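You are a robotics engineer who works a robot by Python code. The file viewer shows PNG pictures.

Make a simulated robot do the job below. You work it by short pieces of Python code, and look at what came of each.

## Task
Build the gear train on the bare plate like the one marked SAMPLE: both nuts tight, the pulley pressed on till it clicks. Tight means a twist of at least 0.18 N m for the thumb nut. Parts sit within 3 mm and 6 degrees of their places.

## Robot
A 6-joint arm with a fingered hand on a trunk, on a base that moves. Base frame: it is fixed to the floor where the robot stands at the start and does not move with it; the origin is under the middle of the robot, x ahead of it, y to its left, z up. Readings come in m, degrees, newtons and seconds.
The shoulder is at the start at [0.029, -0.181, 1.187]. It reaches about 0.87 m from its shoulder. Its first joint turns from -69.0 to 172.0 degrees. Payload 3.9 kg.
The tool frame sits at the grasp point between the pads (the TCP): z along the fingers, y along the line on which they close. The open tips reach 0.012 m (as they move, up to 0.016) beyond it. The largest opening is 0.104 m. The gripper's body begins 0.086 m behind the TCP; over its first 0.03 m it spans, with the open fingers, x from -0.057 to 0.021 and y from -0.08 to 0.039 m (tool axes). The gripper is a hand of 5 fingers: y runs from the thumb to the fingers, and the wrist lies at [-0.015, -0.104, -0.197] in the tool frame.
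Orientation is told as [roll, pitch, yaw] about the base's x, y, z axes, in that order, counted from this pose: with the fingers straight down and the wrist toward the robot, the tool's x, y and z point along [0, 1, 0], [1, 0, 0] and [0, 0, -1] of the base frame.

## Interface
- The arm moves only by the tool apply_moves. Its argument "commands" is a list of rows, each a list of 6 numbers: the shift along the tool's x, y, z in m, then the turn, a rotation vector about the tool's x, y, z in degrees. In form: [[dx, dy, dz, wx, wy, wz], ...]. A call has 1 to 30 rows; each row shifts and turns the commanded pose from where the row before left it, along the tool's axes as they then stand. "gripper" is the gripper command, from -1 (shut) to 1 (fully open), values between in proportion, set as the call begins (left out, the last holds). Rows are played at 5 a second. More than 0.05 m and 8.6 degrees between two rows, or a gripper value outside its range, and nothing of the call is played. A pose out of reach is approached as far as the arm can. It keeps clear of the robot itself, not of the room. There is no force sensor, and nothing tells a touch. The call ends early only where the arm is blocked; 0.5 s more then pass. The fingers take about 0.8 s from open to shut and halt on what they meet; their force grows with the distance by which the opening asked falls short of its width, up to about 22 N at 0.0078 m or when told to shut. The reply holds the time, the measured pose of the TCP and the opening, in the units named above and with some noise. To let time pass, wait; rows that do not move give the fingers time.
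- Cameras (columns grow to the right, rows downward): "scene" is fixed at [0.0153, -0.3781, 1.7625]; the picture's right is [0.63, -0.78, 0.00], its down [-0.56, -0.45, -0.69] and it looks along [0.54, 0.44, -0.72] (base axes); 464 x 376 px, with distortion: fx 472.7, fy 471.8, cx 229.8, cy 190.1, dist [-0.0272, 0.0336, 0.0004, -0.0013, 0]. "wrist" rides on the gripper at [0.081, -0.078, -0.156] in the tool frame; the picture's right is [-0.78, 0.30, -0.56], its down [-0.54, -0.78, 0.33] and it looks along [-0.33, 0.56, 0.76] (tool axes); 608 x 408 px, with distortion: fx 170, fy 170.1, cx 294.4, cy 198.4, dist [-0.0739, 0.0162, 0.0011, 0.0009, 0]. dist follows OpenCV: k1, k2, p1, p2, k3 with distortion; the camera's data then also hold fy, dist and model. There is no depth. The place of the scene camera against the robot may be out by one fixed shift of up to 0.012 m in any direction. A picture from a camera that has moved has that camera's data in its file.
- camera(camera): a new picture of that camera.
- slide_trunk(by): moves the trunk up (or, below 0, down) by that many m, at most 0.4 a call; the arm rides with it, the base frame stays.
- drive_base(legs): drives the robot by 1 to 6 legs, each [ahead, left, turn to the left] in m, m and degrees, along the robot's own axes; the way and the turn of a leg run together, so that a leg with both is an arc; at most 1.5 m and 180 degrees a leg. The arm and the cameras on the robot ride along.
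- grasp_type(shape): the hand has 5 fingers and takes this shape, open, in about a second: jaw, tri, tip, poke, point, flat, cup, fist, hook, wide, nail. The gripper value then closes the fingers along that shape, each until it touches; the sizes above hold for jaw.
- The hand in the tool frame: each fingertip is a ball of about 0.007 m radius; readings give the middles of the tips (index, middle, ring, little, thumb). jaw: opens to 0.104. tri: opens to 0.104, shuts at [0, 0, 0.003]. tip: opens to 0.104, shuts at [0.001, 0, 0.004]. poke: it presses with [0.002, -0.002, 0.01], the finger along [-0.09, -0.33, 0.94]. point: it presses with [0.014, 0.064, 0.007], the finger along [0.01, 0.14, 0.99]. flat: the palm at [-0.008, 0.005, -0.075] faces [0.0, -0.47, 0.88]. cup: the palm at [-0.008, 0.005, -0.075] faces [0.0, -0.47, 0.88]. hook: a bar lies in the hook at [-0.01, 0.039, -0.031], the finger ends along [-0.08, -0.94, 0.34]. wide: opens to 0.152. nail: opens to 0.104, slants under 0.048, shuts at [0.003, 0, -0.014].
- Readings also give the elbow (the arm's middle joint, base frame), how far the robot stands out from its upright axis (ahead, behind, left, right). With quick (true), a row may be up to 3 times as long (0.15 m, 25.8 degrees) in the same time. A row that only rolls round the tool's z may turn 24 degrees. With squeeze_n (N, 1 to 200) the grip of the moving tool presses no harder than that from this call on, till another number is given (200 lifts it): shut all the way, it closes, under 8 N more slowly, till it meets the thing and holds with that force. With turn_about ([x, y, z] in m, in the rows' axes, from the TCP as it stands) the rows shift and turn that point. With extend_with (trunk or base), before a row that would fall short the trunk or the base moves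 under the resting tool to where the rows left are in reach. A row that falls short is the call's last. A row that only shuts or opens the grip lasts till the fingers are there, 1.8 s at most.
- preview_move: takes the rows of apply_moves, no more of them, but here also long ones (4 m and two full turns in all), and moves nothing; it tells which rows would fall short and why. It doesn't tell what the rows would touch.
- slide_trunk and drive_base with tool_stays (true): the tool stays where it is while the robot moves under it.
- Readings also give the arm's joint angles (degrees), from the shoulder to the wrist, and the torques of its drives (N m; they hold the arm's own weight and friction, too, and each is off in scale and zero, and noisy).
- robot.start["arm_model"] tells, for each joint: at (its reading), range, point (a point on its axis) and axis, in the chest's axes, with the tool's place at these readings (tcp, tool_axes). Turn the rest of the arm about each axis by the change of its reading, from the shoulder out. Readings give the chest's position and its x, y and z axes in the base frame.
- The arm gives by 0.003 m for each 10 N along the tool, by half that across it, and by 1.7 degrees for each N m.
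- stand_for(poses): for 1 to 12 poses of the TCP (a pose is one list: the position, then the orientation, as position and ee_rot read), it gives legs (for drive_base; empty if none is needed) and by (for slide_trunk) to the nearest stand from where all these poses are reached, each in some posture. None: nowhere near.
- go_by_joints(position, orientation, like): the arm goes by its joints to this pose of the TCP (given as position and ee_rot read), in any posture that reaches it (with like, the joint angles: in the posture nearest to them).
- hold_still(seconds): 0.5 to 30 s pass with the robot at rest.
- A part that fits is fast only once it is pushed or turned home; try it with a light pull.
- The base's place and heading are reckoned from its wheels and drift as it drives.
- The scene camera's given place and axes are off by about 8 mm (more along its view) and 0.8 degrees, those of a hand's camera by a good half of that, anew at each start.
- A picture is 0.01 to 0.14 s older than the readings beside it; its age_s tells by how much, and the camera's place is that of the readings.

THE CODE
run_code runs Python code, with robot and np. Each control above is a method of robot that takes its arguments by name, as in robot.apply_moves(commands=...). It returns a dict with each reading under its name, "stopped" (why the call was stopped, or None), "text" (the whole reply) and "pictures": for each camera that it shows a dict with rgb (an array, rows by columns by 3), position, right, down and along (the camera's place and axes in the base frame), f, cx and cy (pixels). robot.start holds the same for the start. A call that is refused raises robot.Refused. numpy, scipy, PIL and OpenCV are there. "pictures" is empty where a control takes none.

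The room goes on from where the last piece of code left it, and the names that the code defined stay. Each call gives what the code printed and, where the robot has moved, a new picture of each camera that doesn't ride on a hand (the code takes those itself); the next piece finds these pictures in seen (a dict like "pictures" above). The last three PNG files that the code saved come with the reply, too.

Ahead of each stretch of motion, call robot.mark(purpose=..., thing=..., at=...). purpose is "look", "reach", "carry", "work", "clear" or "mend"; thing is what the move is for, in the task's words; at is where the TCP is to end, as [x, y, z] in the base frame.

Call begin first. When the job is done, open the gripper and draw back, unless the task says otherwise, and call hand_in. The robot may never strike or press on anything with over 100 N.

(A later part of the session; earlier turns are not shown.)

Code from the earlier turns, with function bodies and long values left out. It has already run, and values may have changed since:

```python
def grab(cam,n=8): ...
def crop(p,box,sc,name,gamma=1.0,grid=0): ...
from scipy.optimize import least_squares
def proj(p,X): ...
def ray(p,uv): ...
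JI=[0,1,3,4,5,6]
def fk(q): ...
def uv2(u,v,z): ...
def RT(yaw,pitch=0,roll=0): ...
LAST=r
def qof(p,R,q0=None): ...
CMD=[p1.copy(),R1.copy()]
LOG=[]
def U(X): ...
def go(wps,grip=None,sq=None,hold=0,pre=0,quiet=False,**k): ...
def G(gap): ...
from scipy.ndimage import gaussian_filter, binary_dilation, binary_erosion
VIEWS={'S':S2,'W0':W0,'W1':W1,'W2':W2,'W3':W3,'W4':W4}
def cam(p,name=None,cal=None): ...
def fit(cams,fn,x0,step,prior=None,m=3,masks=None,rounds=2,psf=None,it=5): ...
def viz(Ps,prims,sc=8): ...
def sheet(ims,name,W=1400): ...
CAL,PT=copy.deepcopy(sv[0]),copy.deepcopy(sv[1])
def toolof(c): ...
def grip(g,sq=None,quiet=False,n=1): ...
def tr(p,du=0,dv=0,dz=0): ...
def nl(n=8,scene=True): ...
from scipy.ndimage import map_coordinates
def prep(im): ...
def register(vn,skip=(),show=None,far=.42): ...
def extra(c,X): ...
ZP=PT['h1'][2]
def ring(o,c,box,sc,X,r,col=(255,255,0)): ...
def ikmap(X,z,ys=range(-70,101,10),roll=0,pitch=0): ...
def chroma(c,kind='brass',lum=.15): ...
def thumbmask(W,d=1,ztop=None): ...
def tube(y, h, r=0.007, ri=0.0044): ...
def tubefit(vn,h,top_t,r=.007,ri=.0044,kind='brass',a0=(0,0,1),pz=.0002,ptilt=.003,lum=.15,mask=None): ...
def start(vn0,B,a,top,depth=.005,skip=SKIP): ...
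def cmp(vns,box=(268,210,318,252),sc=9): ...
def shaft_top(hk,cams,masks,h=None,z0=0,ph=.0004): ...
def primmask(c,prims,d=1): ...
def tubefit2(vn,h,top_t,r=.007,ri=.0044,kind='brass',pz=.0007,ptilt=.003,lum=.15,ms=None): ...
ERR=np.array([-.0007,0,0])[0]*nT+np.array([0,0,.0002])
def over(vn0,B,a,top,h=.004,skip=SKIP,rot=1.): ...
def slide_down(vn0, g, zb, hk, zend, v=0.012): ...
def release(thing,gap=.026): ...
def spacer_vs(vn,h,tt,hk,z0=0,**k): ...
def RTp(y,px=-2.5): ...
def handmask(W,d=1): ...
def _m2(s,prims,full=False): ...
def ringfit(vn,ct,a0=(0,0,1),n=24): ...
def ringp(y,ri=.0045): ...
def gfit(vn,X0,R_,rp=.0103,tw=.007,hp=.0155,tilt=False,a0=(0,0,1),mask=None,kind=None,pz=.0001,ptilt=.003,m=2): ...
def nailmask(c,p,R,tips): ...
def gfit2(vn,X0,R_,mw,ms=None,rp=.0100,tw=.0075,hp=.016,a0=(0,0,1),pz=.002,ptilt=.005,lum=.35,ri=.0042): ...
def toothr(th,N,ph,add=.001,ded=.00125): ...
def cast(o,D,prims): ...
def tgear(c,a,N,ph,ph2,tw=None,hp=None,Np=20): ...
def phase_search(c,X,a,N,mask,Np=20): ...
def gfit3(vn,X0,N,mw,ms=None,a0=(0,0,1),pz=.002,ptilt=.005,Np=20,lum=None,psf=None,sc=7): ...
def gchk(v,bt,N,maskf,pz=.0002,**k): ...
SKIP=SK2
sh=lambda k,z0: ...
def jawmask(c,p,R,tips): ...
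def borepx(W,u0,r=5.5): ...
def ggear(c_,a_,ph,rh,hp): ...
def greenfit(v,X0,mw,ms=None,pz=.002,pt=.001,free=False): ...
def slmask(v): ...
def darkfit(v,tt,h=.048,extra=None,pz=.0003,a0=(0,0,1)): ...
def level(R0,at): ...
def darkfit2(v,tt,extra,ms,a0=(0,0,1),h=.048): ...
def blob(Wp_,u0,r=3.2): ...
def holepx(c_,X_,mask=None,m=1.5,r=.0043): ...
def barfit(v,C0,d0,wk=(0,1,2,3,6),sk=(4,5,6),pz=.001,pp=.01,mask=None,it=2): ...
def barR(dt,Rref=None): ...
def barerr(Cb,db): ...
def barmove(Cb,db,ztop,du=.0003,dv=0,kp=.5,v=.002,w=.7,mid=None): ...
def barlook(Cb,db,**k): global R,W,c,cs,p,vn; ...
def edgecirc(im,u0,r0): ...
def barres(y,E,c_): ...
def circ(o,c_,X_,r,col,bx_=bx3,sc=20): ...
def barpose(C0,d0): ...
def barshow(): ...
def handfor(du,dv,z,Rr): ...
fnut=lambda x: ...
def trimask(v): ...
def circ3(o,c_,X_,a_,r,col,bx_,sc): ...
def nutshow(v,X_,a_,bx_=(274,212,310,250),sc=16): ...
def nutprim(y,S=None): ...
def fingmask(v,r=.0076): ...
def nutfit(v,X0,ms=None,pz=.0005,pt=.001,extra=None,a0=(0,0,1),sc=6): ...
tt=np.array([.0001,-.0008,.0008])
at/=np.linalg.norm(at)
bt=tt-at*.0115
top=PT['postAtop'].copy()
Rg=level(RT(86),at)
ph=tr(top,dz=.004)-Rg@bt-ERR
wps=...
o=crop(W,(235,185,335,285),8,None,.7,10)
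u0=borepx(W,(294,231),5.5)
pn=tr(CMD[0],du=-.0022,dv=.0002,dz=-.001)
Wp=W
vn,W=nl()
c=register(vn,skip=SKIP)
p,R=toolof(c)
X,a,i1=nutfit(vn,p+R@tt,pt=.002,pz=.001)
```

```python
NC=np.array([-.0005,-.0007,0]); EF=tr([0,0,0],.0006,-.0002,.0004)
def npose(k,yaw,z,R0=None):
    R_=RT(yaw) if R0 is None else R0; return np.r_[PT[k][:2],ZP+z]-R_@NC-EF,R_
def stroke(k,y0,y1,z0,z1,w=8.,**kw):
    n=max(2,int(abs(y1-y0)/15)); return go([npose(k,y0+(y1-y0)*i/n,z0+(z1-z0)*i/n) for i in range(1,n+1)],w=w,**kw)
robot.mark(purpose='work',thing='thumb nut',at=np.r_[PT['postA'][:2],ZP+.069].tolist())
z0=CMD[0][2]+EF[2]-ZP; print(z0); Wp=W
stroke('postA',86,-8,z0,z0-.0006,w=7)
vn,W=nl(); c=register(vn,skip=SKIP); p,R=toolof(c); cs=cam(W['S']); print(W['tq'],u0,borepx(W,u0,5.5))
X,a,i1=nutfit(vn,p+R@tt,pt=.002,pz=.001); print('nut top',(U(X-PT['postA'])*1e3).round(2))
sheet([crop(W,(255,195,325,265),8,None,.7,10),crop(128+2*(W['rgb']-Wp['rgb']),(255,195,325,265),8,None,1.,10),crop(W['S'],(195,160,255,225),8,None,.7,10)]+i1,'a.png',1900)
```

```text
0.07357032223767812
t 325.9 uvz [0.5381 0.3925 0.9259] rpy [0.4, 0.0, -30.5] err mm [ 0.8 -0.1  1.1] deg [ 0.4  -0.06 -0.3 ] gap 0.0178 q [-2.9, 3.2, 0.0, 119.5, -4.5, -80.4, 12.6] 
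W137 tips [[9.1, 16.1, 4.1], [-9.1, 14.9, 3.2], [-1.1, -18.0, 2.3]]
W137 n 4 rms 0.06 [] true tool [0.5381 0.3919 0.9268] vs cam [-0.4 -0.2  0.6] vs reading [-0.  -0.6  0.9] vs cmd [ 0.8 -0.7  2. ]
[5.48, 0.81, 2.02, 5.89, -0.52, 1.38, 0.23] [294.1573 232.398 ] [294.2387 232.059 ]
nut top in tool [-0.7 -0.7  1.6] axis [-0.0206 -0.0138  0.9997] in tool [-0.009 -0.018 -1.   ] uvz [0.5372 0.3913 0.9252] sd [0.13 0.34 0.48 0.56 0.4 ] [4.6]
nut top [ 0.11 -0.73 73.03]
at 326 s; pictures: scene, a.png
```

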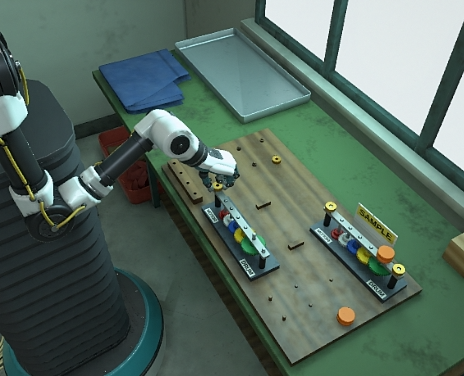

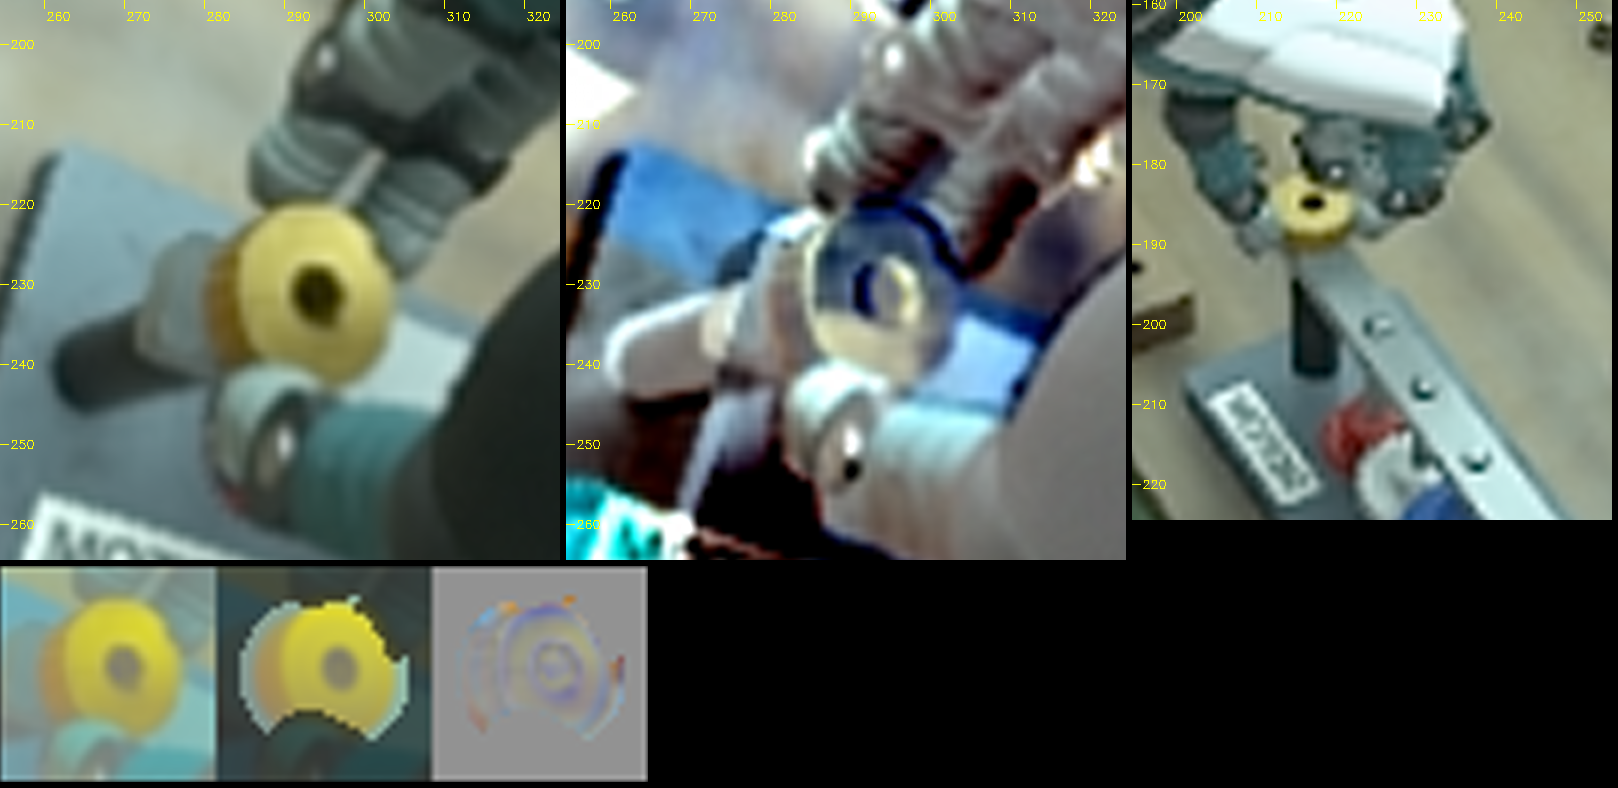

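```python
def tqavg(n=12):
    T=[]
    for i in range(n):
        r=robot.camera(camera='wrist')
        if 'joint torques' not in r: return None
        T.append(r['joint torques'])
    return np.mean(T,0).round(2),np.std(T,0).round(2)
print(tqavg())
NH=[]
def nutz(k,show=True,scene=True):
    global vn,W,c,p,R,cs
    vn,W=nl(8,False); c=register(vn,skip=SKIP); p,R=toolof(c); zt=NH[-1][1] if NH and NH[-1][0]==k else .0735; X0=tr(PT[k],dz=zt)
    fn=lambda y:nutprim([*(PT[k][:2]+y[1:3]),ZP+y[0],0,0]); m=trimask(vn)|(fingmask(vn)&~primmask(c,nutprim([*X0,0,0],[.0115,.009,0]),0))
    y,s2,Ps,rms=fit([chroma(c,'c',.3)],fn,[zt,0,0],.0002,masks=[m],prior=[.004,.0001,.0001],rounds=3,m=2); out=viz(Ps,fn(y),6); zs=np.nan
    if scene:
        W['S']=grab('scene',10); cs=cam(W['S']); us=borepx(W['S'],proj(cs,X0)[0],3.2); zs=min(np.arange(.06,.08,.00005),key=lambda z:np.linalg.norm(proj(cs,tr(PT[k],dz=z))[0]-us)); out.append(crop(W['S'],(int(us[0])-16,int(us[1])-14,int(us[0])+16,int(us[1])+20),10,None,.8,10))
    NH.append((k,y[0],zs)); print('nut top wrist',round(y[0]*1e3,2),'scene',round(zs*1e3,2),'xy',(y[1:]*1e3).round(2),'tq',W['tq'])
    if show: sheet([crop(W,(255,195,325,265),8,None,.7,10)]+out,'a.png',1900)
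    return y[0]
grip(G(.036)); nutz('postA'); print(tqavg())
```

```text
None
t 327.5 uvz [0.5388 0.3933 0.9248] rpy [0.4, 0.1, -30.4] err mm [1.5 0.7 0. ] deg [ 0.41  0.04 -0.2 ] gap 0.035 q [-2.8, 3.1, 0.0, 119.3, -4.5, -80.3, 12.3] 
W138 tips [[9.4, 25.2, 4.1], [-8.9, 25.5, 4.2], [0.2, -26.3, 3.2]]
W138 n 3 rms 0.07 [] true tool [0.5389 0.3927 0.9263] vs cam [-0.  -0.2 -0. ] vs reading [ 0.1 -0.6  1.5] vs cmd [1.7 0.1 1.5]
nut top wrist 74.29 scene 77.6 xy [-0.02 -0.  ] tq [5.43, 2.06, 1.85, 6.57, -1.19, 0.86, 0.01]
None
at 327 s; pictures: scene, a.png
```

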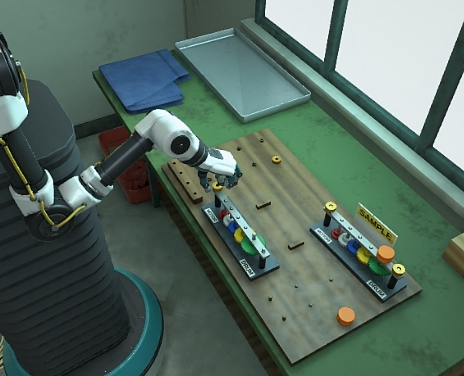

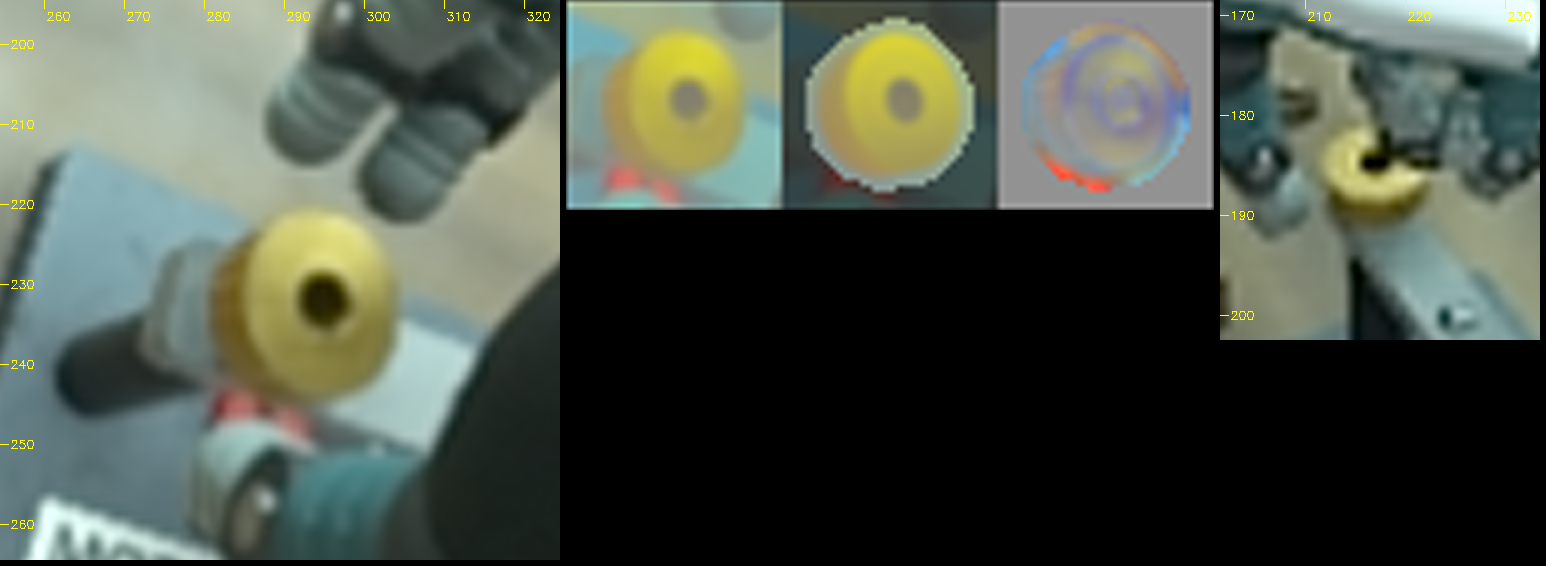

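```python
EFT={'postA':([-8,86],[[.0014,0,.0012],[.0008,-.0002,.0006]])}
def npose(k,yaw,z):
    R_=RT(yaw); ys,es=EFT.get(k,([0,1],[[.0006,-.0002,.0004]]*2)); e=[np.interp(yaw,ys,np.array(es)[:,j]) for j in range(3)]
    return np.r_[PT[k][:2],ZP+z]-R_@NC-tr([0,0,0],*e),R_
def cycle(k,ylo,yhi,z,dz,sq=6,w=7.5,gap=.036,op=True):
    zc=CMD[0][2]-npose(k,ylo,0)[0][2]
    stroke(k,ylo,yhi,zc,z,w=8.3,quiet=True); grip(-1,sq,quiet=True); t0=LAST['joint torques']
    stroke(k,yhi,ylo,z,z-dz,w=w,quiet=True); print('t',LAST['time_s'],'gap',LAST['finger_gap'],'tq start',t0,'end',LAST['joint torques'],np.round(np.array(LAST['fingertips'])[[0,1,4]]*1e3,1).tolist())
    if op: grip(G(gap),quiet=True)
cycle('postA',-8,88,.0738,.001); nutz('postA',scene=False)
```

```text
t 335.5 gap 0.0159 tq start [8.04, 5.4, 1.91, 5.84, 0.67, 0.44, 0.03] end [4.6, 2.43, 1.67, 5.66, -1.33, 0.78, 0.01] [[8.9, 15.7, 4.0], [-8.6, 16.1, 3.5], [-0.5, -17.6, 3.6]]
W139 tips [[8.7, 25.1, 4.0], [-9.1, 25.4, 3.6], [-0.1, -27.4, 3.2]]
W139 n 3 rms 0.06 [] true tool [0.5377 0.3915 0.925 ] vs cam [-0.1 -0.6  0.6] vs reading [ 1.2 -0.6 -0.7] vs cmd [ 1.2 -0.9  1.2]
nut top wrist 73.63 scene nan xy [-0.03  0.  ] tq [5.45, 2.0, 1.56, 6.66, -1.15, 0.84, 0.03]
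at 337 s; pictures: scene, a.png
```

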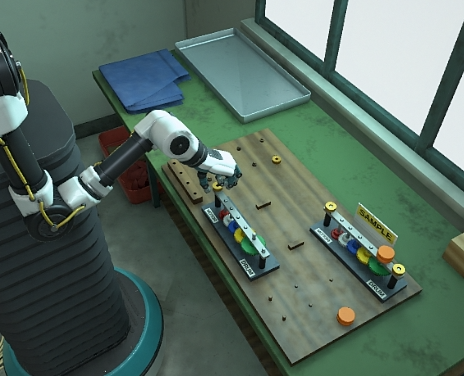

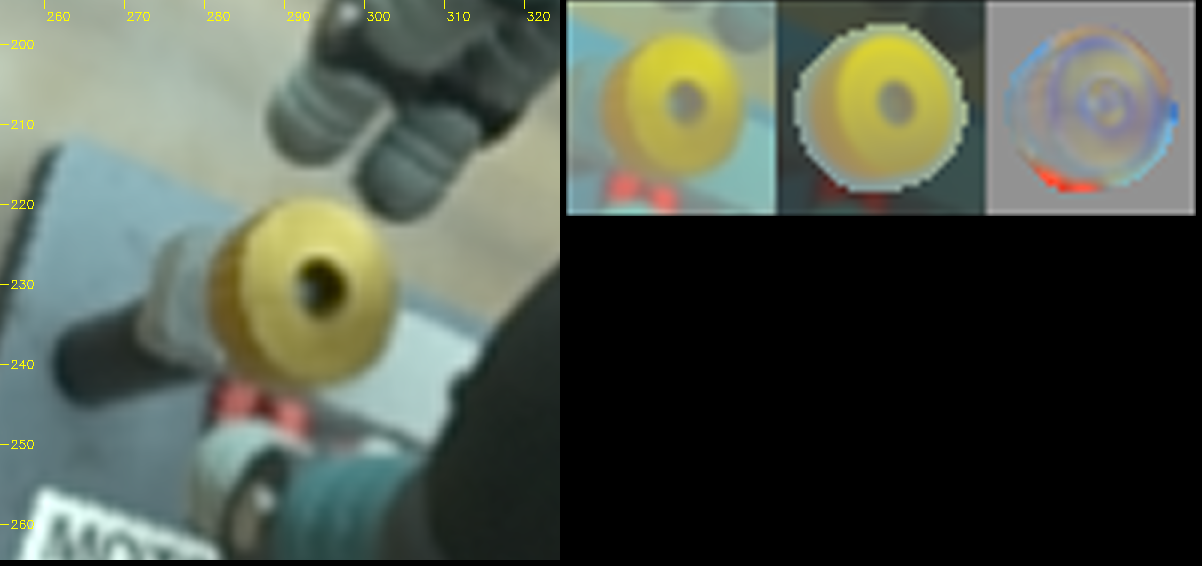

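```python
for i in range(2):
    z=NH[-1][1]; cycle('postA',-8,88,z-.0003,.0008); nutz('postA',scene=False)
```

```text
t 344.6 gap 0.0168 tq start [8.28, 5.06, 1.93, 5.88, 0.64, 0.67, -0.03] end [5.7, 1.78, 1.78, 5.31, -1.32, 0.87, 0.08] [[7.5, 15.7, 3.3], [-8.4, 16.0, 4.7], [0.0, -17.9, 4.1]]
W140 tips [[8.5, 25.4, 3.2], [-8.9, 24.9, 4.3], [0.1, -25.3, 2.9]]
W140 n 3 rms 0.07 [] true tool [0.5378 0.3919 0.926 ] vs cam [-0.5 -1.1  0.2] vs reading [ 1.6 -0.8  0.4] vs cmd [ 1.3 -0.5  2.4]
nut top wrist 73.05 scene nan xy [-0.02  0.  ] tq [5.4, 2.3, 1.77, 6.35, -1.15, 0.83, 0.02]
t 354.1 gap 0.02 tq start [7.94, 5.85, 1.71, 5.41, 0.21, 0.46, -0.02] end [5.81, 1.67, 1.86, 5.99, -1.47, 0.92, -0.04] [[9.1, 16.3, 4.3], [-8.7, 15.9, 2.9], [-0.1, -19.0, 3.0]]
W141 tips [[8.4, 24.8, 4.3], [-8.5, 25.1, 4.0], [0.3, -26.3, 3.1]]
W141 n 3 rms 0.1 [] true tool [0.538  0.3917 0.9254] vs cam [-0.  -1.6  0.7] vs reading [-0.  -0.3 -0.9] vs cmd [ 1.5 -0.8  2.4]
nut top wrist 72.42 scene nan xy [-0.02 -0.  ] tq [5.38, 1.78, 1.66, 6.28, -1.18, 0.84, 0.01]
at 355 s; pictures: scene, a.png
```

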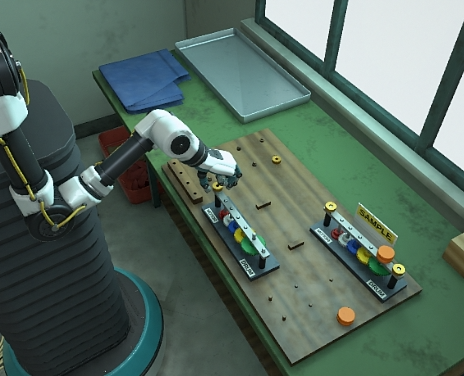

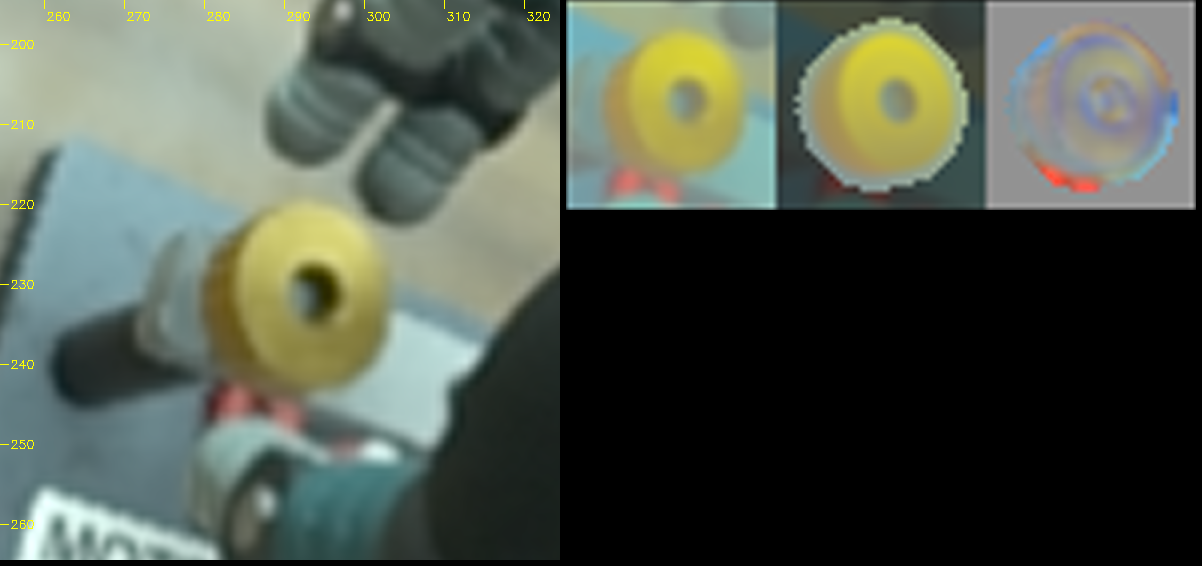

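```python
for i in range(4):
    z=NH[-1][1]; cycle('postA',-8,88,max(z-.0003,.0706),.0008); z1=nutz('postA',scene=False)
    if z-z1<.0003: break
```

```text
t 363.2 gap 0.0192 tq start [8.05, 7.17, 1.62, 4.99, -0.06, 0.24, -0.02] end [5.35, 1.19, 1.95, 6.02, -1.0, 0.7, -0.01] [[8.1, 16.2, 3.9], [-8.5, 14.6, 4.3], [-0.2, -18.9, 3.3]]
W142 tips [[8.7, 24.3, 4.2], [-8.3, 25.4, 4.2], [-0.5, -25.5, 2.4]]
W142 n 3 rms 0.05 [] true tool [0.5383 0.391  0.9252] vs cam [-0.8 -0.7  0.4] vs reading [ 0.2 -0.5  1.3] vs cmd [ 1.8 -1.4  2.9]
nut top wrist 72.72 scene nan xy [0.02 0.01] tq [4.97, 1.75, 1.69, 6.23, -1.24, 0.85, -0.02]
at 365 s; pictures: scene, a.png
```

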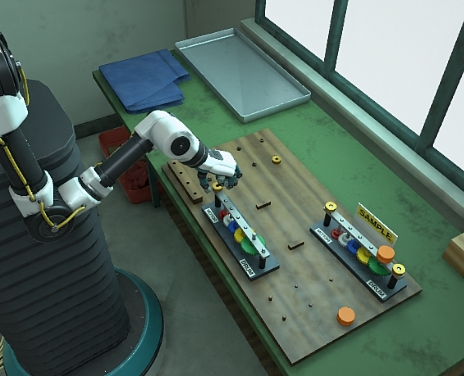

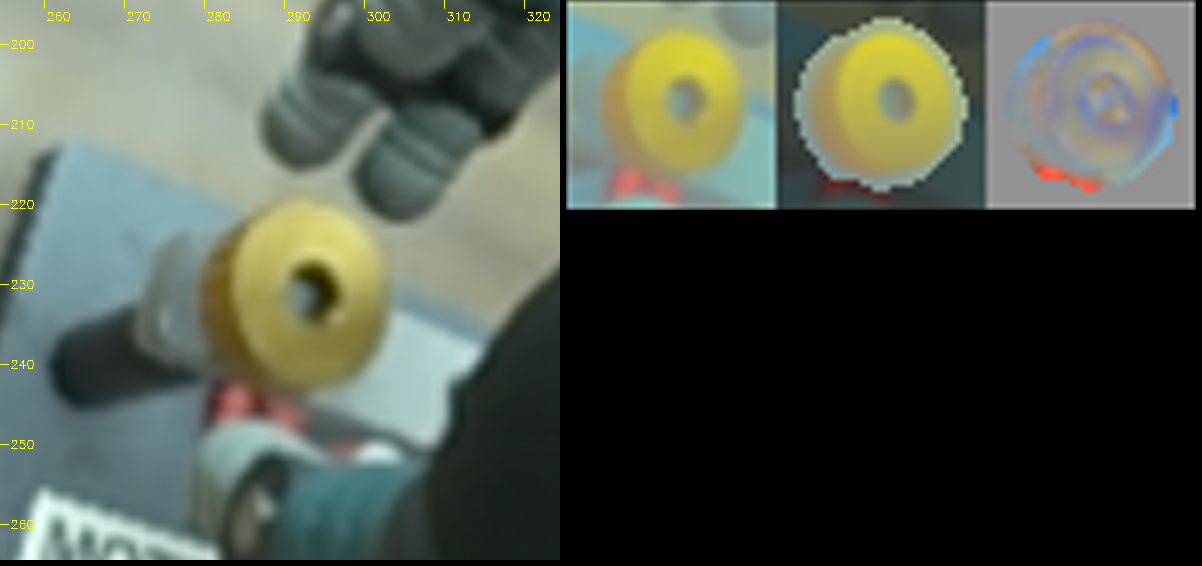

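```python
from scipy.ndimage import shift as ndshift, gaussian_filter
def lk(A,Bi,mask,s0=(0,0)):
    A=gaussian_filter(A,(.6,.6,0)); Bi=gaussian_filter(Bi,(.6,.6,0)); yy,xx=np.nonzero(mask); s=np.array(s0,float)
    for it in range(12):
        smp=lambda dx,dy:np.stack([map_coordinates(Bi[...,k],[yy+s[1]+dy,xx+s[0]+dx],order=3) for k in range(3)],-1).ravel()
        I=smp(0,0); gx=(smp(.3,0)-smp(-.3,0))/.6; gy=(smp(0,.3)-smp(0,-.3))/.6; T=A[yy,xx].ravel()
        co=np.linalg.lstsq(np.c_[-gx,-gy,T,np.ones_like(T)],I,rcond=None)[0]; s+=co[:2]
        if np.abs(co[:2]).max()<.003: break
    return s
def nutdiff(ref,vs,k):
    c0=cam(VIEWS[ref],ref); A=VIEWS[ref]['rgb'].astype(float); H_,W_=A.shape[:2]; yy,xx=np.mgrid[:H_,:W_]; z0=[h for h in NH if h[0]==k][0][1]
    X0=tr(PT[k],dz=z0); u0=proj(c0,X0)[0]; dirz=(proj(c0,tr(X0,dz=.001))[0]-u0)
    nut=primmask(c0,nutprim([*X0,0,0],[.0145,.011,0]),0); inner=primmask(c0,nutprim([*X0,0,0],[.006,.0001,0]),0); hand=trimask(ref)|fingmask(ref)
    mn=primmask(c0,nutprim([*X0,0,0],[.014,.0001,0]),0)&~inner&~hand
    mb=primmask(c0,[dict(c=PT[k],z0=.040,z1=.057,r=.019)],0)&~binary_dilation(nut,iterations=1)&~hand&(xx<u0[0])
    out=[]
    for v in vs:
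        Bi=VIEWS[v]['rgb'].astype(float); c1=cam(VIEWS[v],v); s0=proj(c1,X0)[0]-u0; sn=lk(A,Bi,mn,s0); sb=lk(A,Bi,mb,s0); Xb=tr(PT[k],dz=.053)
        par=(proj(c1,X0)[0]-u0)-(proj(c1,Xb)[0]-proj(c0,Xb)[0]); d=sn-sb-par; out.append(d@dirz/(dirz@dirz)); print(v,'dz',round(out[-1],2),'side',round(np.cross(np.r_[dirz,0],np.r_[d,0])[2]/np.linalg.norm(dirz),2))
    return out
nutdiff('W138',['W139','W140','W141','W142'],'postA')
sheet([crop(VIEWS[v],(276,216,308,248),10,None,.7,10) for v in ['W138','W139','W140','W141','W142']],'a.png',1700)
```

```text
W139 dz -0.37 side 0.03
W140 dz -0.76 side 0.13
W141 dz -0.99 side 0.12
W142 dz -1.05 side 0.01
at 365 s; pictures: a.png
```

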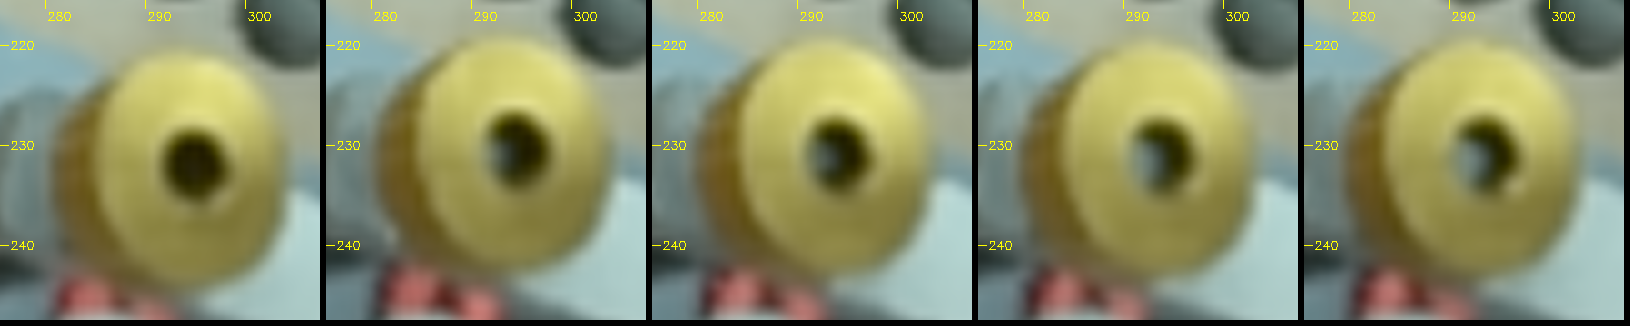

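```python
from scipy.special import erf
def boredepth(v,X0,d0=.005,rp=.0029,fixr=True,c_=None):
    c_=c_ or cam(VIEWS[v],v); u0=proj(c_,X0)[0]; I=c_['rgb']; n=int(np.ceil(.0075/np.linalg.norm(X0-c_['position'])*c_['f']))+1; x0,y0=int(round(u0[0])),int(round(u0[1])); S=5
    g=np.arange(-(n+2)*S-S//2,(n+2)*S+S//2+1)/S; gx,gy=np.meshgrid(g+x0,g+y0); rays=ray(c_,np.c_[gx.ravel(),gy.ravel()]); sub=I[y0-n:y0+n+1,x0-n:x0+n+1].astype(float); yy,xx=np.mgrid[-n:n+1,-n:n+1]
    hit=lambda z:(c_['position']+rays*((z-c_['position'][2])/rays[:,2])[:,None])[:,:2]
    T=hit(X0[2]); dn=lambda a:gaussian_filter(a.reshape(gx.shape),.62*S)[2*S+S//2:-2*S:S,2*S+S//2:-2*S:S]
    keep=dn(1.*(np.linalg.norm(T-X0[:2],axis=1)<.0075))>.5
    def model(y):
        cx=X0[:2]+y[:2]; inb=1/(1+np.exp((np.linalg.norm(T-cx,axis=1)-y[3])/.00008)); ip=1/(1+np.exp((np.linalg.norm(hit(X0[2]-y[2])-cx,axis=1)-rp)/.00008))*inb
        o_,p_=dn(1-inb),dn(ip); A=np.c_[o_[keep],(o_*xx)[keep],(o_*yy)[keep],p_[keep],(1-o_-p_)[keep]]; co=np.linalg.lstsq(A,sub[keep],rcond=None)[0]; return (A@co-sub[keep]).ravel()
    o=least_squares(lambda y:np.r_[model(y)/5,(y[3]-.0042)/.00005],[0,0,d0,.0042],x_scale=1e-3,diff_step=None); return o.x,np.sqrt((o.fun**2).mean())*5
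for v,h in zip(['W138','W139','W140','W141','W142'],NH):
    y,r_=boredepth(v,tr(PT['postA'],dz=h[1])); print(v,(y*1e3).round(2),round(r_,1))
print(U(PT['sn1']),U(PT['sn2']))
for v in ['W41','W125','W127','W129','W130']:
    try:
        c_=cam(VIEWS[v],v); print(v,proj(c_,PT['sn1'])[0]); y,r_=boredepth(v,PT['sn1'],.0025); print('  sample',(y*1e3).round(2),round(r_,1))
    except Exception as e: print(e)
```

```text
W138 [ 0.17 -0.13  9.12  4.06] 9.1
W139 [ 0.05 -0.2   6.61  4.2 ] 8.1
W140 [ 0.   -0.13  5.23  4.17] 7.9
W141 [ 0.06 -0.22  5.29  4.14] 7.3
W142 [ 0.25 -0.23  4.83  4.16] 8.7
[0.7425 0.2065 0.9227] [ 0.7599 -0.0083  0.9206]
W41 [149.5655 231.9966]
  sample [-0.15 -1.91  1.58  4.48] 15.1
W125 [358.4183 154.5638]
  sample [-1.11 -0.49  3.07  4.19] 5.7
W127 [358.9929 154.0327]
  sample [-1.9  -0.26  1.31  4.2 ] 4.4
W129 [364.5871 151.0924]
  sample [-1.38 -1.41  1.69  4.19] 8.2
W130 [350.0665 164.5732]
  sample [-0.32 -0.64  4.44  4.12] 9.0
at 365 s; pictures: none, as the robot has not moved
```

```python
EFT['postA']=([-8,86],[[.0014,-.0006,.0018],[.0008,-.0002,.0006]]); VA=['W139','W140','W141','W142']; z=.0723
for i in range(4):
    cycle('postA',-8,88,max(z-.0003,.0706),.0005,sq=10); tq=LOG[-2][2]['joint torques']; z1=nutz('postA',scene=False); VA.append(vn); z-=.00035
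    y,r_=boredepth(vn,tr(PT['postA'],dz=z1)); print('   depth',round(y[2]*1e3,2)); dzs=nutdiff('W138',[vn],'postA')
    if abs(tq[6])>.17: break
sheet([crop(VIEWS[v],(276,216,308,248),10,None,.7,10) for v in VA[-5:]],'a.png',1700)
```

```text
t 372.5 gap 0.017 tq start [7.99, 7.67, 1.72, 4.86, -0.57, 0.1, -0.05] end [4.98, 0.92, 1.8, 5.72, -0.82, 0.59, 0.12] [[9.0, 13.9, 5.8], [-8.3, 13.6, 3.4], [-0.8, -19.2, 3.2]]
W143 tips [[9.1, 25.3, 4.2], [-8.1, 24.9, 3.8], [-0.4, -26.9, 3.3]]
W143 n 3 rms 0.09 [] true tool [0.5389 0.3928 0.9249] vs cam [ 0.4 -0.7  0.6] vs reading [-1.1 -1.   0.8] vs cmd [ 2.4 -0.2  2.9]
nut top wrist 72.69 scene nan xy [-0.01  0.01] tq [5.73, 2.13, 1.53, 6.66, -1.22, 0.84, 0.04]
   depth 4.95
W143 dz -1.56 side -0.03
t 381.9 gap 0.0193 tq start [7.59, 7.14, 2.09, 5.32, -0.23, 0.36, -0.03] end [5.49, 1.18, 1.72, 6.06, -0.95, 0.66, 0.06] [[8.8, 14.6, 3.4], [-9.2, 15.3, 4.2], [-1.0, -19.4, 3.3]]
W144 tips [[8.6, 25.1, 3.7], [-7.8, 26.0, 4.4], [0.4, -25.5, 2.9]]
W144 n 3 rms 0.1 [] true tool [0.5379 0.3922 0.925 ] vs cam [-0.6  0.   0.6] vs reading [ 1.4  0.2 -1. ] vs cmd [ 1.5 -0.8  3.5]
nut top wrist 72.16 scene nan xy [-0.03  0.  ] tq [5.48, 2.24, 1.74, 6.07, -1.17, 0.94, 0.02]
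   depth 4.18
W144 dz -1.94 side 0.08
t 391.0 gap 0.0189 tq start [7.78, 6.94, 2.3, 5.36, -0.08, 0.3, 0.02] end [4.71, 0.29, 1.73, 5.94, -0.31, 1.05, 0.2] [[9.6, 14.9, 3.2], [-8.6, 15.7, 3.5], [-1.5, -18.6, 3.0]]
W145 tips [[8.4, 25.7, 4.3], [-8.9, 24.7, 4.0], [-0.3, -25.6, 3.0]]
W145 n 3 rms 0.07 [] true tool [0.5387 0.3923 0.9238] vs cam [-0.7 -0.1  0.9] vs reading [ 0.8 -1.8 -0.3] vs cmd [ 2.2 -0.7  2.6]
nut top wrist 71.78 scene nan xy [-0.04 -0.01] tq [5.27, 2.24, 1.71, 6.65, -1.22, 0.87, 0.03]
   depth 3.97
W145 dz -2.32 side 0.02
at 392 s; pictures: scene, a.png
```

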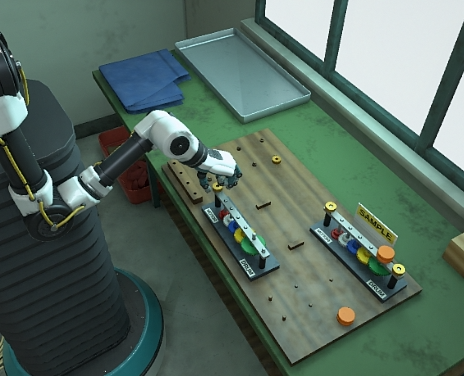

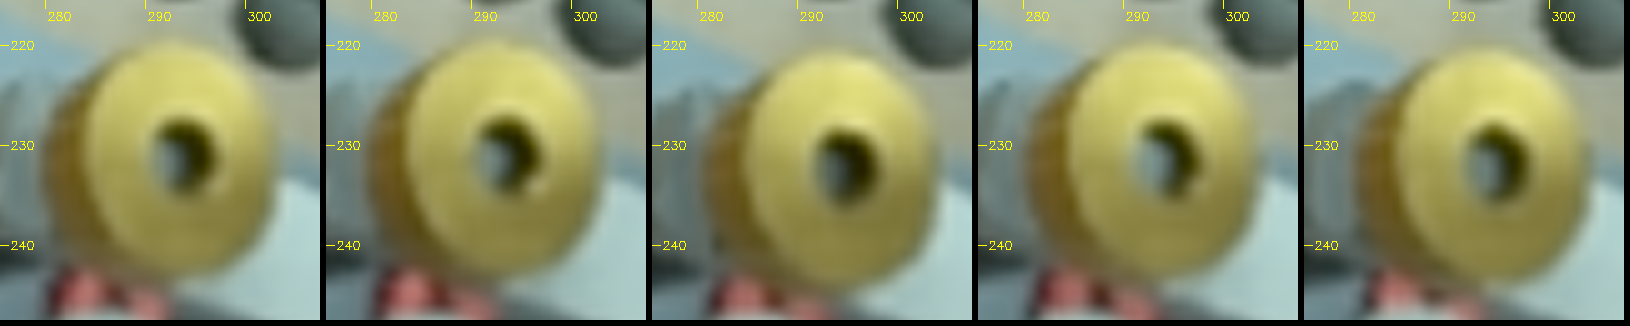

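```python
def wrench(rg,ro):
    q=np.array(rg['joint angles'],float); x,Rx,P,AX=fk(q); dT=np.array(rg['joint torques'])-np.array(ro['joint torques']); J=[]
    Xn=x+Rx@np.array([0,0,.003])
    for j in JI: J.append(np.r_[np.cross(AX[j],Xn-P[j])@Rx,AX[j]@Rx])
    J=np.array(J); sg=np.array([.45,.45,.45,.1,.1,.035]); pr=np.array([8,8,8,.06,.06,.5]); A=np.r_[J/sg[:,None],np.diag(1/pr)]; Hh=np.linalg.inv(A.T@A); w_=Hh@A.T@np.r_[dT[JI]/sg,np.zeros(6)]
    return w_.round(2),np.sqrt(np.diag(Hh)).round(2)
print(JI)
for i in range(len(LOG)-1):
    a_,b_=LOG[i][2],LOG[i+1][2]
    if a_['time_s']>325 and a_['finger_gap']<.025 and b_['finger_gap']>.03: print(a_['time_s'],*wrench(a_,b_))
```

```text
[0, 1, 3, 4, 5, 6]
Traceback (most recent call last):
  File "code211", line 11, in <module>
    if a_['time_s']>325 and a_['finger_gap']<.025 and b_['finger_gap']>.03: print(a_['time_s'],*wrench(a_,b_))
                                                                                                ~~~~~~^^^^^^^
  File "code211", line 5, in wrench
    for j in JI: J.append(np.r_[np.cross(AX[j],Xn-P[j])@Rx,AX[j]@Rx])
                                         ~~^^^
IndexError: index 6 is out of bounds for axis 0 with size 6
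at 392 s; pictures: none, as the robot has not moved
```

```python
def wrench(rg,ro):
    q=np.array(rg['joint angles'],float); x,Rx,P,AX=fk(q); dT=np.array(rg['joint torques'])-np.array(ro['joint torques'])
    Xn=x+Rx@np.array([0,0,.003]); J=np.array([np.r_[np.cross(AX[j],Xn-P[j])@Rx,AX[j]@Rx] for j in range(6)])
    sg=np.array([.45,.45,.45,.1,.1,.035]); pr=np.array([8,8,8,.06,.06,.5]); A=np.r_[J/sg[:,None],np.diag(1/pr)]; Hh=np.linalg.inv(A.T@A); w_=Hh@A.T@np.r_[dT[JI]/sg,np.zeros(6)]
    return w_.round(2),np.sqrt(np.diag(Hh)).round(2)
for i in range(len(LOG)-1):
    a_,b_=LOG[i][2],LOG[i+1][2]
    if a_['time_s']>325 and a_['finger_gap']<.025 and b_['finger_gap']>.03: print(a_['time_s'],*wrench(a_,b_))
```

```text
325.9 [ 2.85  3.46  3.09 -0.01 -0.    0.13] [0.53 0.97 1.17 0.06 0.06 0.06]
335.5 [-1.41  1.51  2.91 -0.    0.    0.05] [0.53 0.96 1.17 0.06 0.06 0.06]
344.6 [-0.63  1.7   1.98  0.01 -0.01  0.12] [0.53 0.97 1.17 0.06 0.06 0.06]
354.1 [-1.07  0.87  0.22  0.   -0.01 -0.01] [0.53 0.96 1.17 0.06 0.06 0.06]
363.2 [ 1.07 -0.88 -0.27  0.01 -0.   -0.02] [0.53 0.97 1.17 0.06 0.06 0.06]
372.5 [ 1.51 -0.46  2.06  0.   -0.01  0.07] [0.53 0.97 1.18 0.06 0.06 0.06]
381.9 [ 1.31 -2.06 -0.92  0.01 -0.01  0.02] [0.53 0.97 1.17 0.06 0.06 0.06]
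391.0 [ 3.78  1.23  2.68 -0.01 -0.    0.05] [0.53 0.97 1.18 0.06 0.06 0.06]
at 392 s; pictures: none, as the robot has not moved
```

```python
dzp=-2.32
for i in range(5):
    cycle('postA',-8,88,.0706,.0003,sq=12); w_=wrench(LOG[-2][2],LOG[-1][2])[0]; z1=nutz('postA',scene=False); VA.append(vn)
    y,r_=boredepth(vn,tr(PT['postA'],dz=z1)); print('   depth',round(y[2]*1e3,2),'wrench',w_); dz_=nutdiff('W138',[vn],'postA')[0]
    if w_[5]>.18 or dzp-dz_<.1: break
    dzp=dz_
sheet([crop(VIEWS[v],(276,216,308,248),10,None,.7,10) for v in VA[-5:]],'a.png',1700)
```

```text
t 400.0 gap 0.0185 tq start [7.81, 7.26, 1.92, 5.28, -0.1, 0.33, -0.02] end [4.5, 1.18, 1.88, 5.56, -0.99, 0.35, -0.05] [[8.6, 15.8, 4.6], [-8.8, 13.8, 3.6], [-0.5, -19.1, 2.9]]
W146 tips [[9.3, 25.0, 3.9], [-8.7, 25.7, 3.7], [0.1, -25.8, 3.4]]
W146 n 3 rms 0.07 [] true tool [0.5388 0.3919 0.9239] vs cam [-1.3 -0.6  0.3] vs reading [-0.3 -1.1  1.2] vs cmd [ 2.3 -1.1  3.2]
nut top wrist 71.46 scene nan xy [-0.01  0.01] tq [5.51, 2.04, 1.8, 6.5, -1.16, 0.92, -0.02]
   depth 4.01 wrench [ 0.37 -2.12  1.34  0.01 -0.01  0.  ]
W146 dz -2.19 side 0.09
at 401 s; pictures: scene, a.png
```

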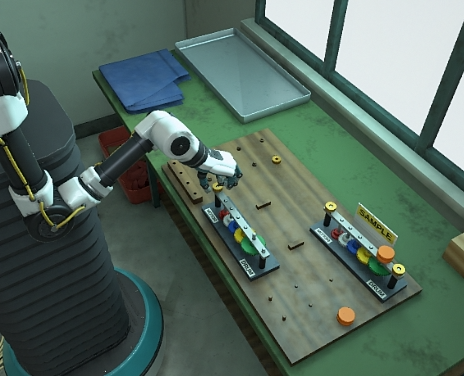

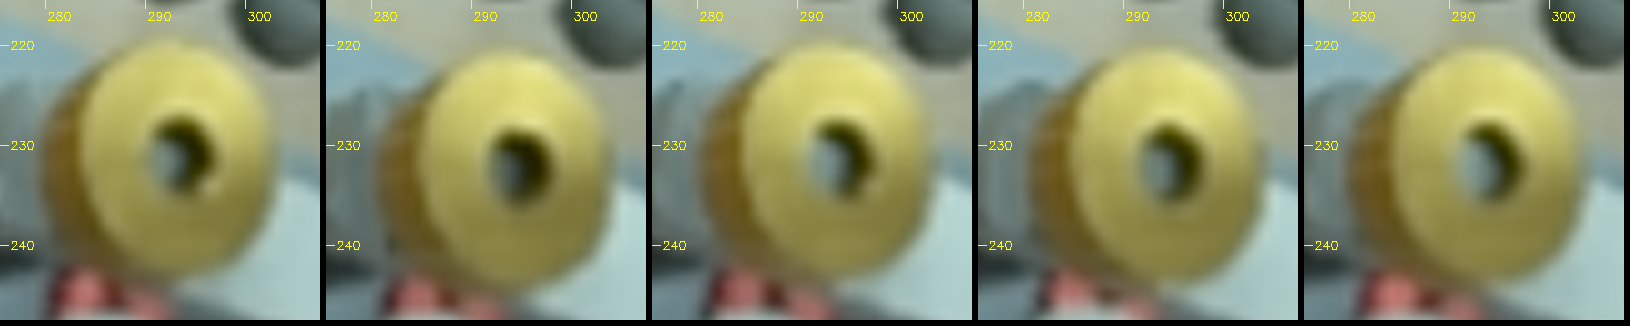

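```python
W['S']=grab('scene',12)
def scenedz(ref,v,k):
    A=VIEWS[ref]['S']; Bi=VIEWS[v]['S']; cs_=cam(A); X0=tr(PT[k],dz=.0715); u0=proj(cs_,X0)[0]; dirz=proj(cs_,tr(X0,dz=.001))[0]-u0; yy,xx=np.mgrid[:376,:464]
    m=primmask(cs_,nutprim([*X0,0,0],[.0135,.011,0]),0)&(yy>=u0[1]-.5)&(np.abs(xx-u0[0])<4.2); s=lk(A['rgb'].astype(float),Bi['rgb'].astype(float),m); return round(s@dirz/(dirz@dirz),2)
VR=vn
for i in range(3):
    cycle('postA',-8,88,.0704,.0002,sq=14); w_=wrench(LOG[-2][2],LOG[-1][2])[0]; z1=nutz('postA',scene=False); VA.append(vn); W['S']=grab('scene',12)
    y,r_=boredepth(vn,tr(PT['postA'],dz=z1)); print('   depth',round(y[2]*1e3,2),'wrench',w_,'scene dz',scenedz(VR,vn,'postA')); dz_=nutdiff('W138',[vn],'postA')[0]
    if w_[5]>.2: break
sheet([crop(VIEWS[v],(276,216,308,248),10,None,.7,10) for v in VA[-4:]]+[crop(VIEWS[v]['S'],(205,176,229,198),13,None,.7,10) for v in VA[-4:]],'a.png',1400)
```

```text
t 409.0 gap 0.0194 tq start [7.72, 6.84, 1.9, 5.68, 0.18, 0.17, 0.08] end [6.11, 0.92, 1.85, 6.32, -0.56, 1.18, 0.23] [[8.5, 16.2, 4.4], [-8.9, 14.7, 2.8], [0.2, -17.9, 4.1]]
W147 tips [[8.9, 24.8, 3.2], [-8.9, 25.4, 2.7], [0.2, -27.0, 2.9]]
W147 n 3 rms 0.1 [] true tool [0.5384 0.3919 0.9248] vs cam [-0.1  0.6  0.5] vs reading [ 0.4 -2.2  0.8] vs cmd [ 1.9 -1.1  4.2]
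nut top wrist 71.16 scene nan xy [-0.07 -0.02] tq [5.26, 1.72, 1.94, 6.58, -1.16, 0.89, -0.01]
   depth 3.23 wrench [2.81 1.61 0.89 0.01 0.   0.15] scene dz -0.17
W147 dz -2.73 side 0.16
t 418.4 gap 0.0185 tq start [8.17, 6.58, 1.99, 5.16, 0.24, 0.38, -0.09] end [6.36, 1.05, 2.04, 6.04, -0.72, 1.23, 0.18] [[8.4, 15.0, 3.4], [-8.4, 14.4, 3.1], [-0.9, -17.3, 3.2]]
W148 tips [[9.0, 24.4, 3.9], [-8.8, 24.7, 4.6], [-0.2, -25.9, 3.1]]
W148 n 3 rms 0.04 [] true tool [0.5384 0.3925 0.9245] vs cam [0.4 0.  0.3] vs reading [ 1.1 -1.  -0.7] vs cmd [ 1.9 -0.5  3.9]
nut top wrist 71.12 scene nan xy [-0.04 -0.01] tq [5.17, 1.93, 1.76, 6.59, -1.23, 0.84, 0.01]
   depth 2.9 wrench [ 2.34  2.55  1.42  0.01 -0.    0.08] scene dz -0.73
W148 dz -3.1 side -0.06
t 427.4 gap 0.0191 tq start [7.9, 6.39, 1.82, 5.45, 0.38, 0.52, -0.04] end [5.99, 1.29, 1.85, 5.57, -0.7, 1.18, 0.16] [[9.3, 15.1, 3.4], [-9.2, 14.4, 4.1], [-1.0, -17.5, 2.7]]
W149 tips [[8.5, 25.0, 4.7], [-8.7, 25.4, 3.8], [0.2, -27.0, 2.9]]
W149 n 3 rms 0.06 [] true tool [0.5382 0.3921 0.9233] vs cam [ 0.6 -1.4  0.6] vs reading [ 0.5 -0.6 -0. ] vs cmd [ 1.8 -1.   2.7]
nut top wrist 70.38 scene nan xy [ 0. -0.] tq [5.21, 2.05, 1.79, 6.74, -1.18, 0.88, 0.01]
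   depth 2.7 wrench [ 1.82  3.07  2.95  0.01 -0.    0.09] scene dz -0.84
W149 dz -3.4 side 0.14
at 429 s; pictures: scene, a.png
```

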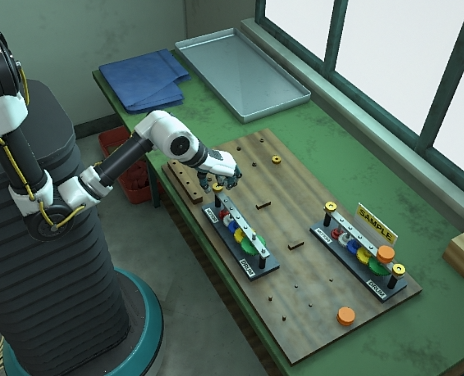

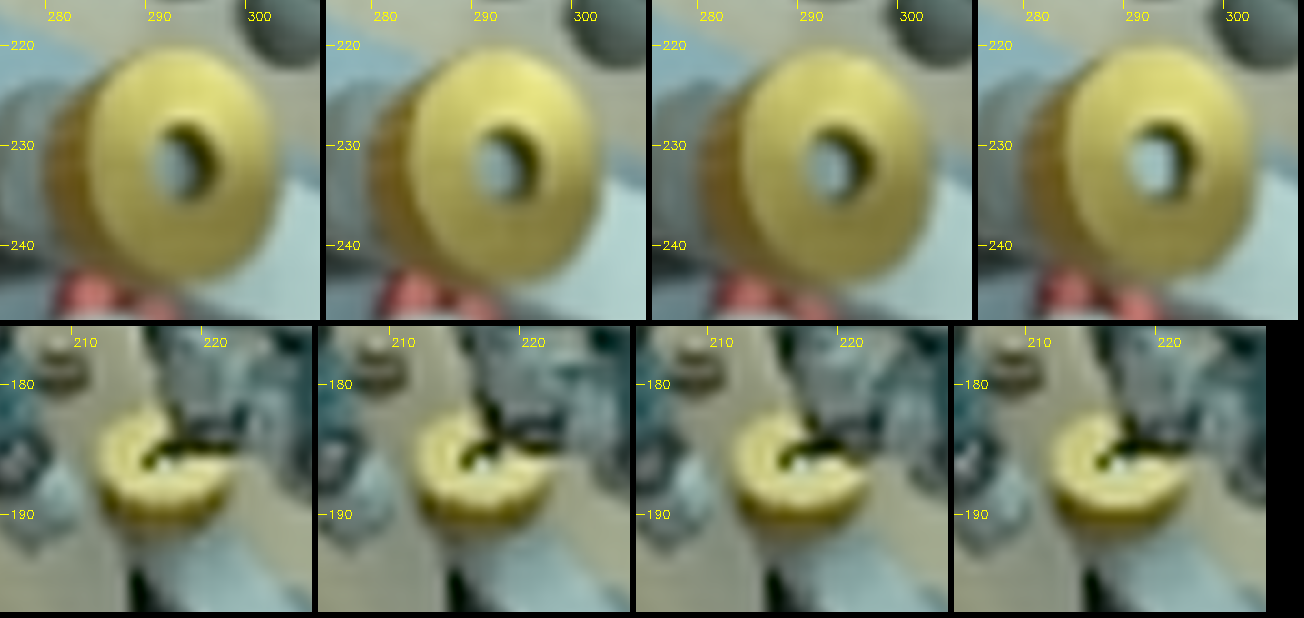

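```python
def nstep(k,ylo,yhi,z,dz,sq,ref,VR,VL,**kw):
    cycle(k,ylo,yhi,z,dz,sq=sq,**kw); w_=wrench(LOG[-2][2],LOG[-1][2])[0]; z1=nutz(k,scene=False,show=False); VL.append(vn); W['S']=grab('scene',12)
    y,r_=boredepth(vn,tr(PT[k],dz=z1),d0=max(z1-.0676,.001)); print('   depth',round(y[2]*1e3,2),'wrench',w_,'scene dz',scenedz(VR,vn,k)); dz_=nutdiff(ref,[vn],k)[0]; return w_,dz_
for i in range(2):
    w_,dz_=nstep('postA',-8,88,.0698,.001,17,'W138',VR,VA)
    if w_[5]>.22: break
sheet([crop(VIEWS[v],(276,216,308,248),10,None,.7,10) for v in VA[-4:]]+[crop(VIEWS[v]['S'],(205,176,229,198),13,None,.7,10) for v in VA[-4:]],'a.png',1400)
```

```text
t 436.6 gap 0.0169 tq start [8.23, 5.59, 1.62, 5.62, 0.51, 0.36, 0.01] end [5.46, 1.69, 1.91, 5.46, -0.97, 0.74, 0.03] [[7.4, 15.4, 4.0], [-10.0, 14.2, 3.5], [-1.2, -17.7, 3.0]]
W150 tips [[7.5, 24.7, 3.9], [-8.9, 24.6, 3.9], [-0.1, -26.1, 1.9]]
W150 n 3 rms 0.09 [] true tool [0.5382 0.3922 0.9226] vs cam [ 0.1 -0.6  0.9] vs reading [-0.4 -0.2  0.2] vs cmd [ 1.7 -0.8  3.4]
nut top wrist 70.2 scene nan xy [-0.05 -0.  ] tq [5.53, 2.12, 1.7, 6.56, -1.13, 0.87, -0.02]
   depth 2.8 wrench [ 0.35  0.76  2.22  0.01 -0.    0.07] scene dz -0.91
W150 dz -3.72 side 0.07
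t 446.0 gap 0.0173 tq start [8.34, 5.47, 1.92, 5.55, 0.43, 0.08, 0.1] end [5.81, -0.56, 1.77, 5.97, 0.45, 1.35, 0.37] [[8.7, 16.3, 4.1], [-9.6, 15.1, 4.1], [-1.0, -16.3, 3.3]]
W151 tips [[9.7, 24.2, 3.7], [-9.0, 25.3, 3.9], [-0.5, -26.0, 2.9]]
W151 n 3 rms 0.09 [] true tool [0.5392 0.3926 0.9225] vs cam [-0.8 -0.7  0. ] vs reading [ 1.2 -0.5  1.3] vs cmd [ 2.7 -0.4  3.3]
nut top wrist 69.89 scene nan xy [-0.01  0.01] tq [5.04, 1.25, 1.89, 6.58, -1.34, 0.9, -0.07]
   depth 2.21 wrench [7.42 2.42 2.77 0.01 0.02 0.18] scene dz -1.23
W151 dz -3.79 side -0.08
at 447 s; pictures: scene, a.png
```

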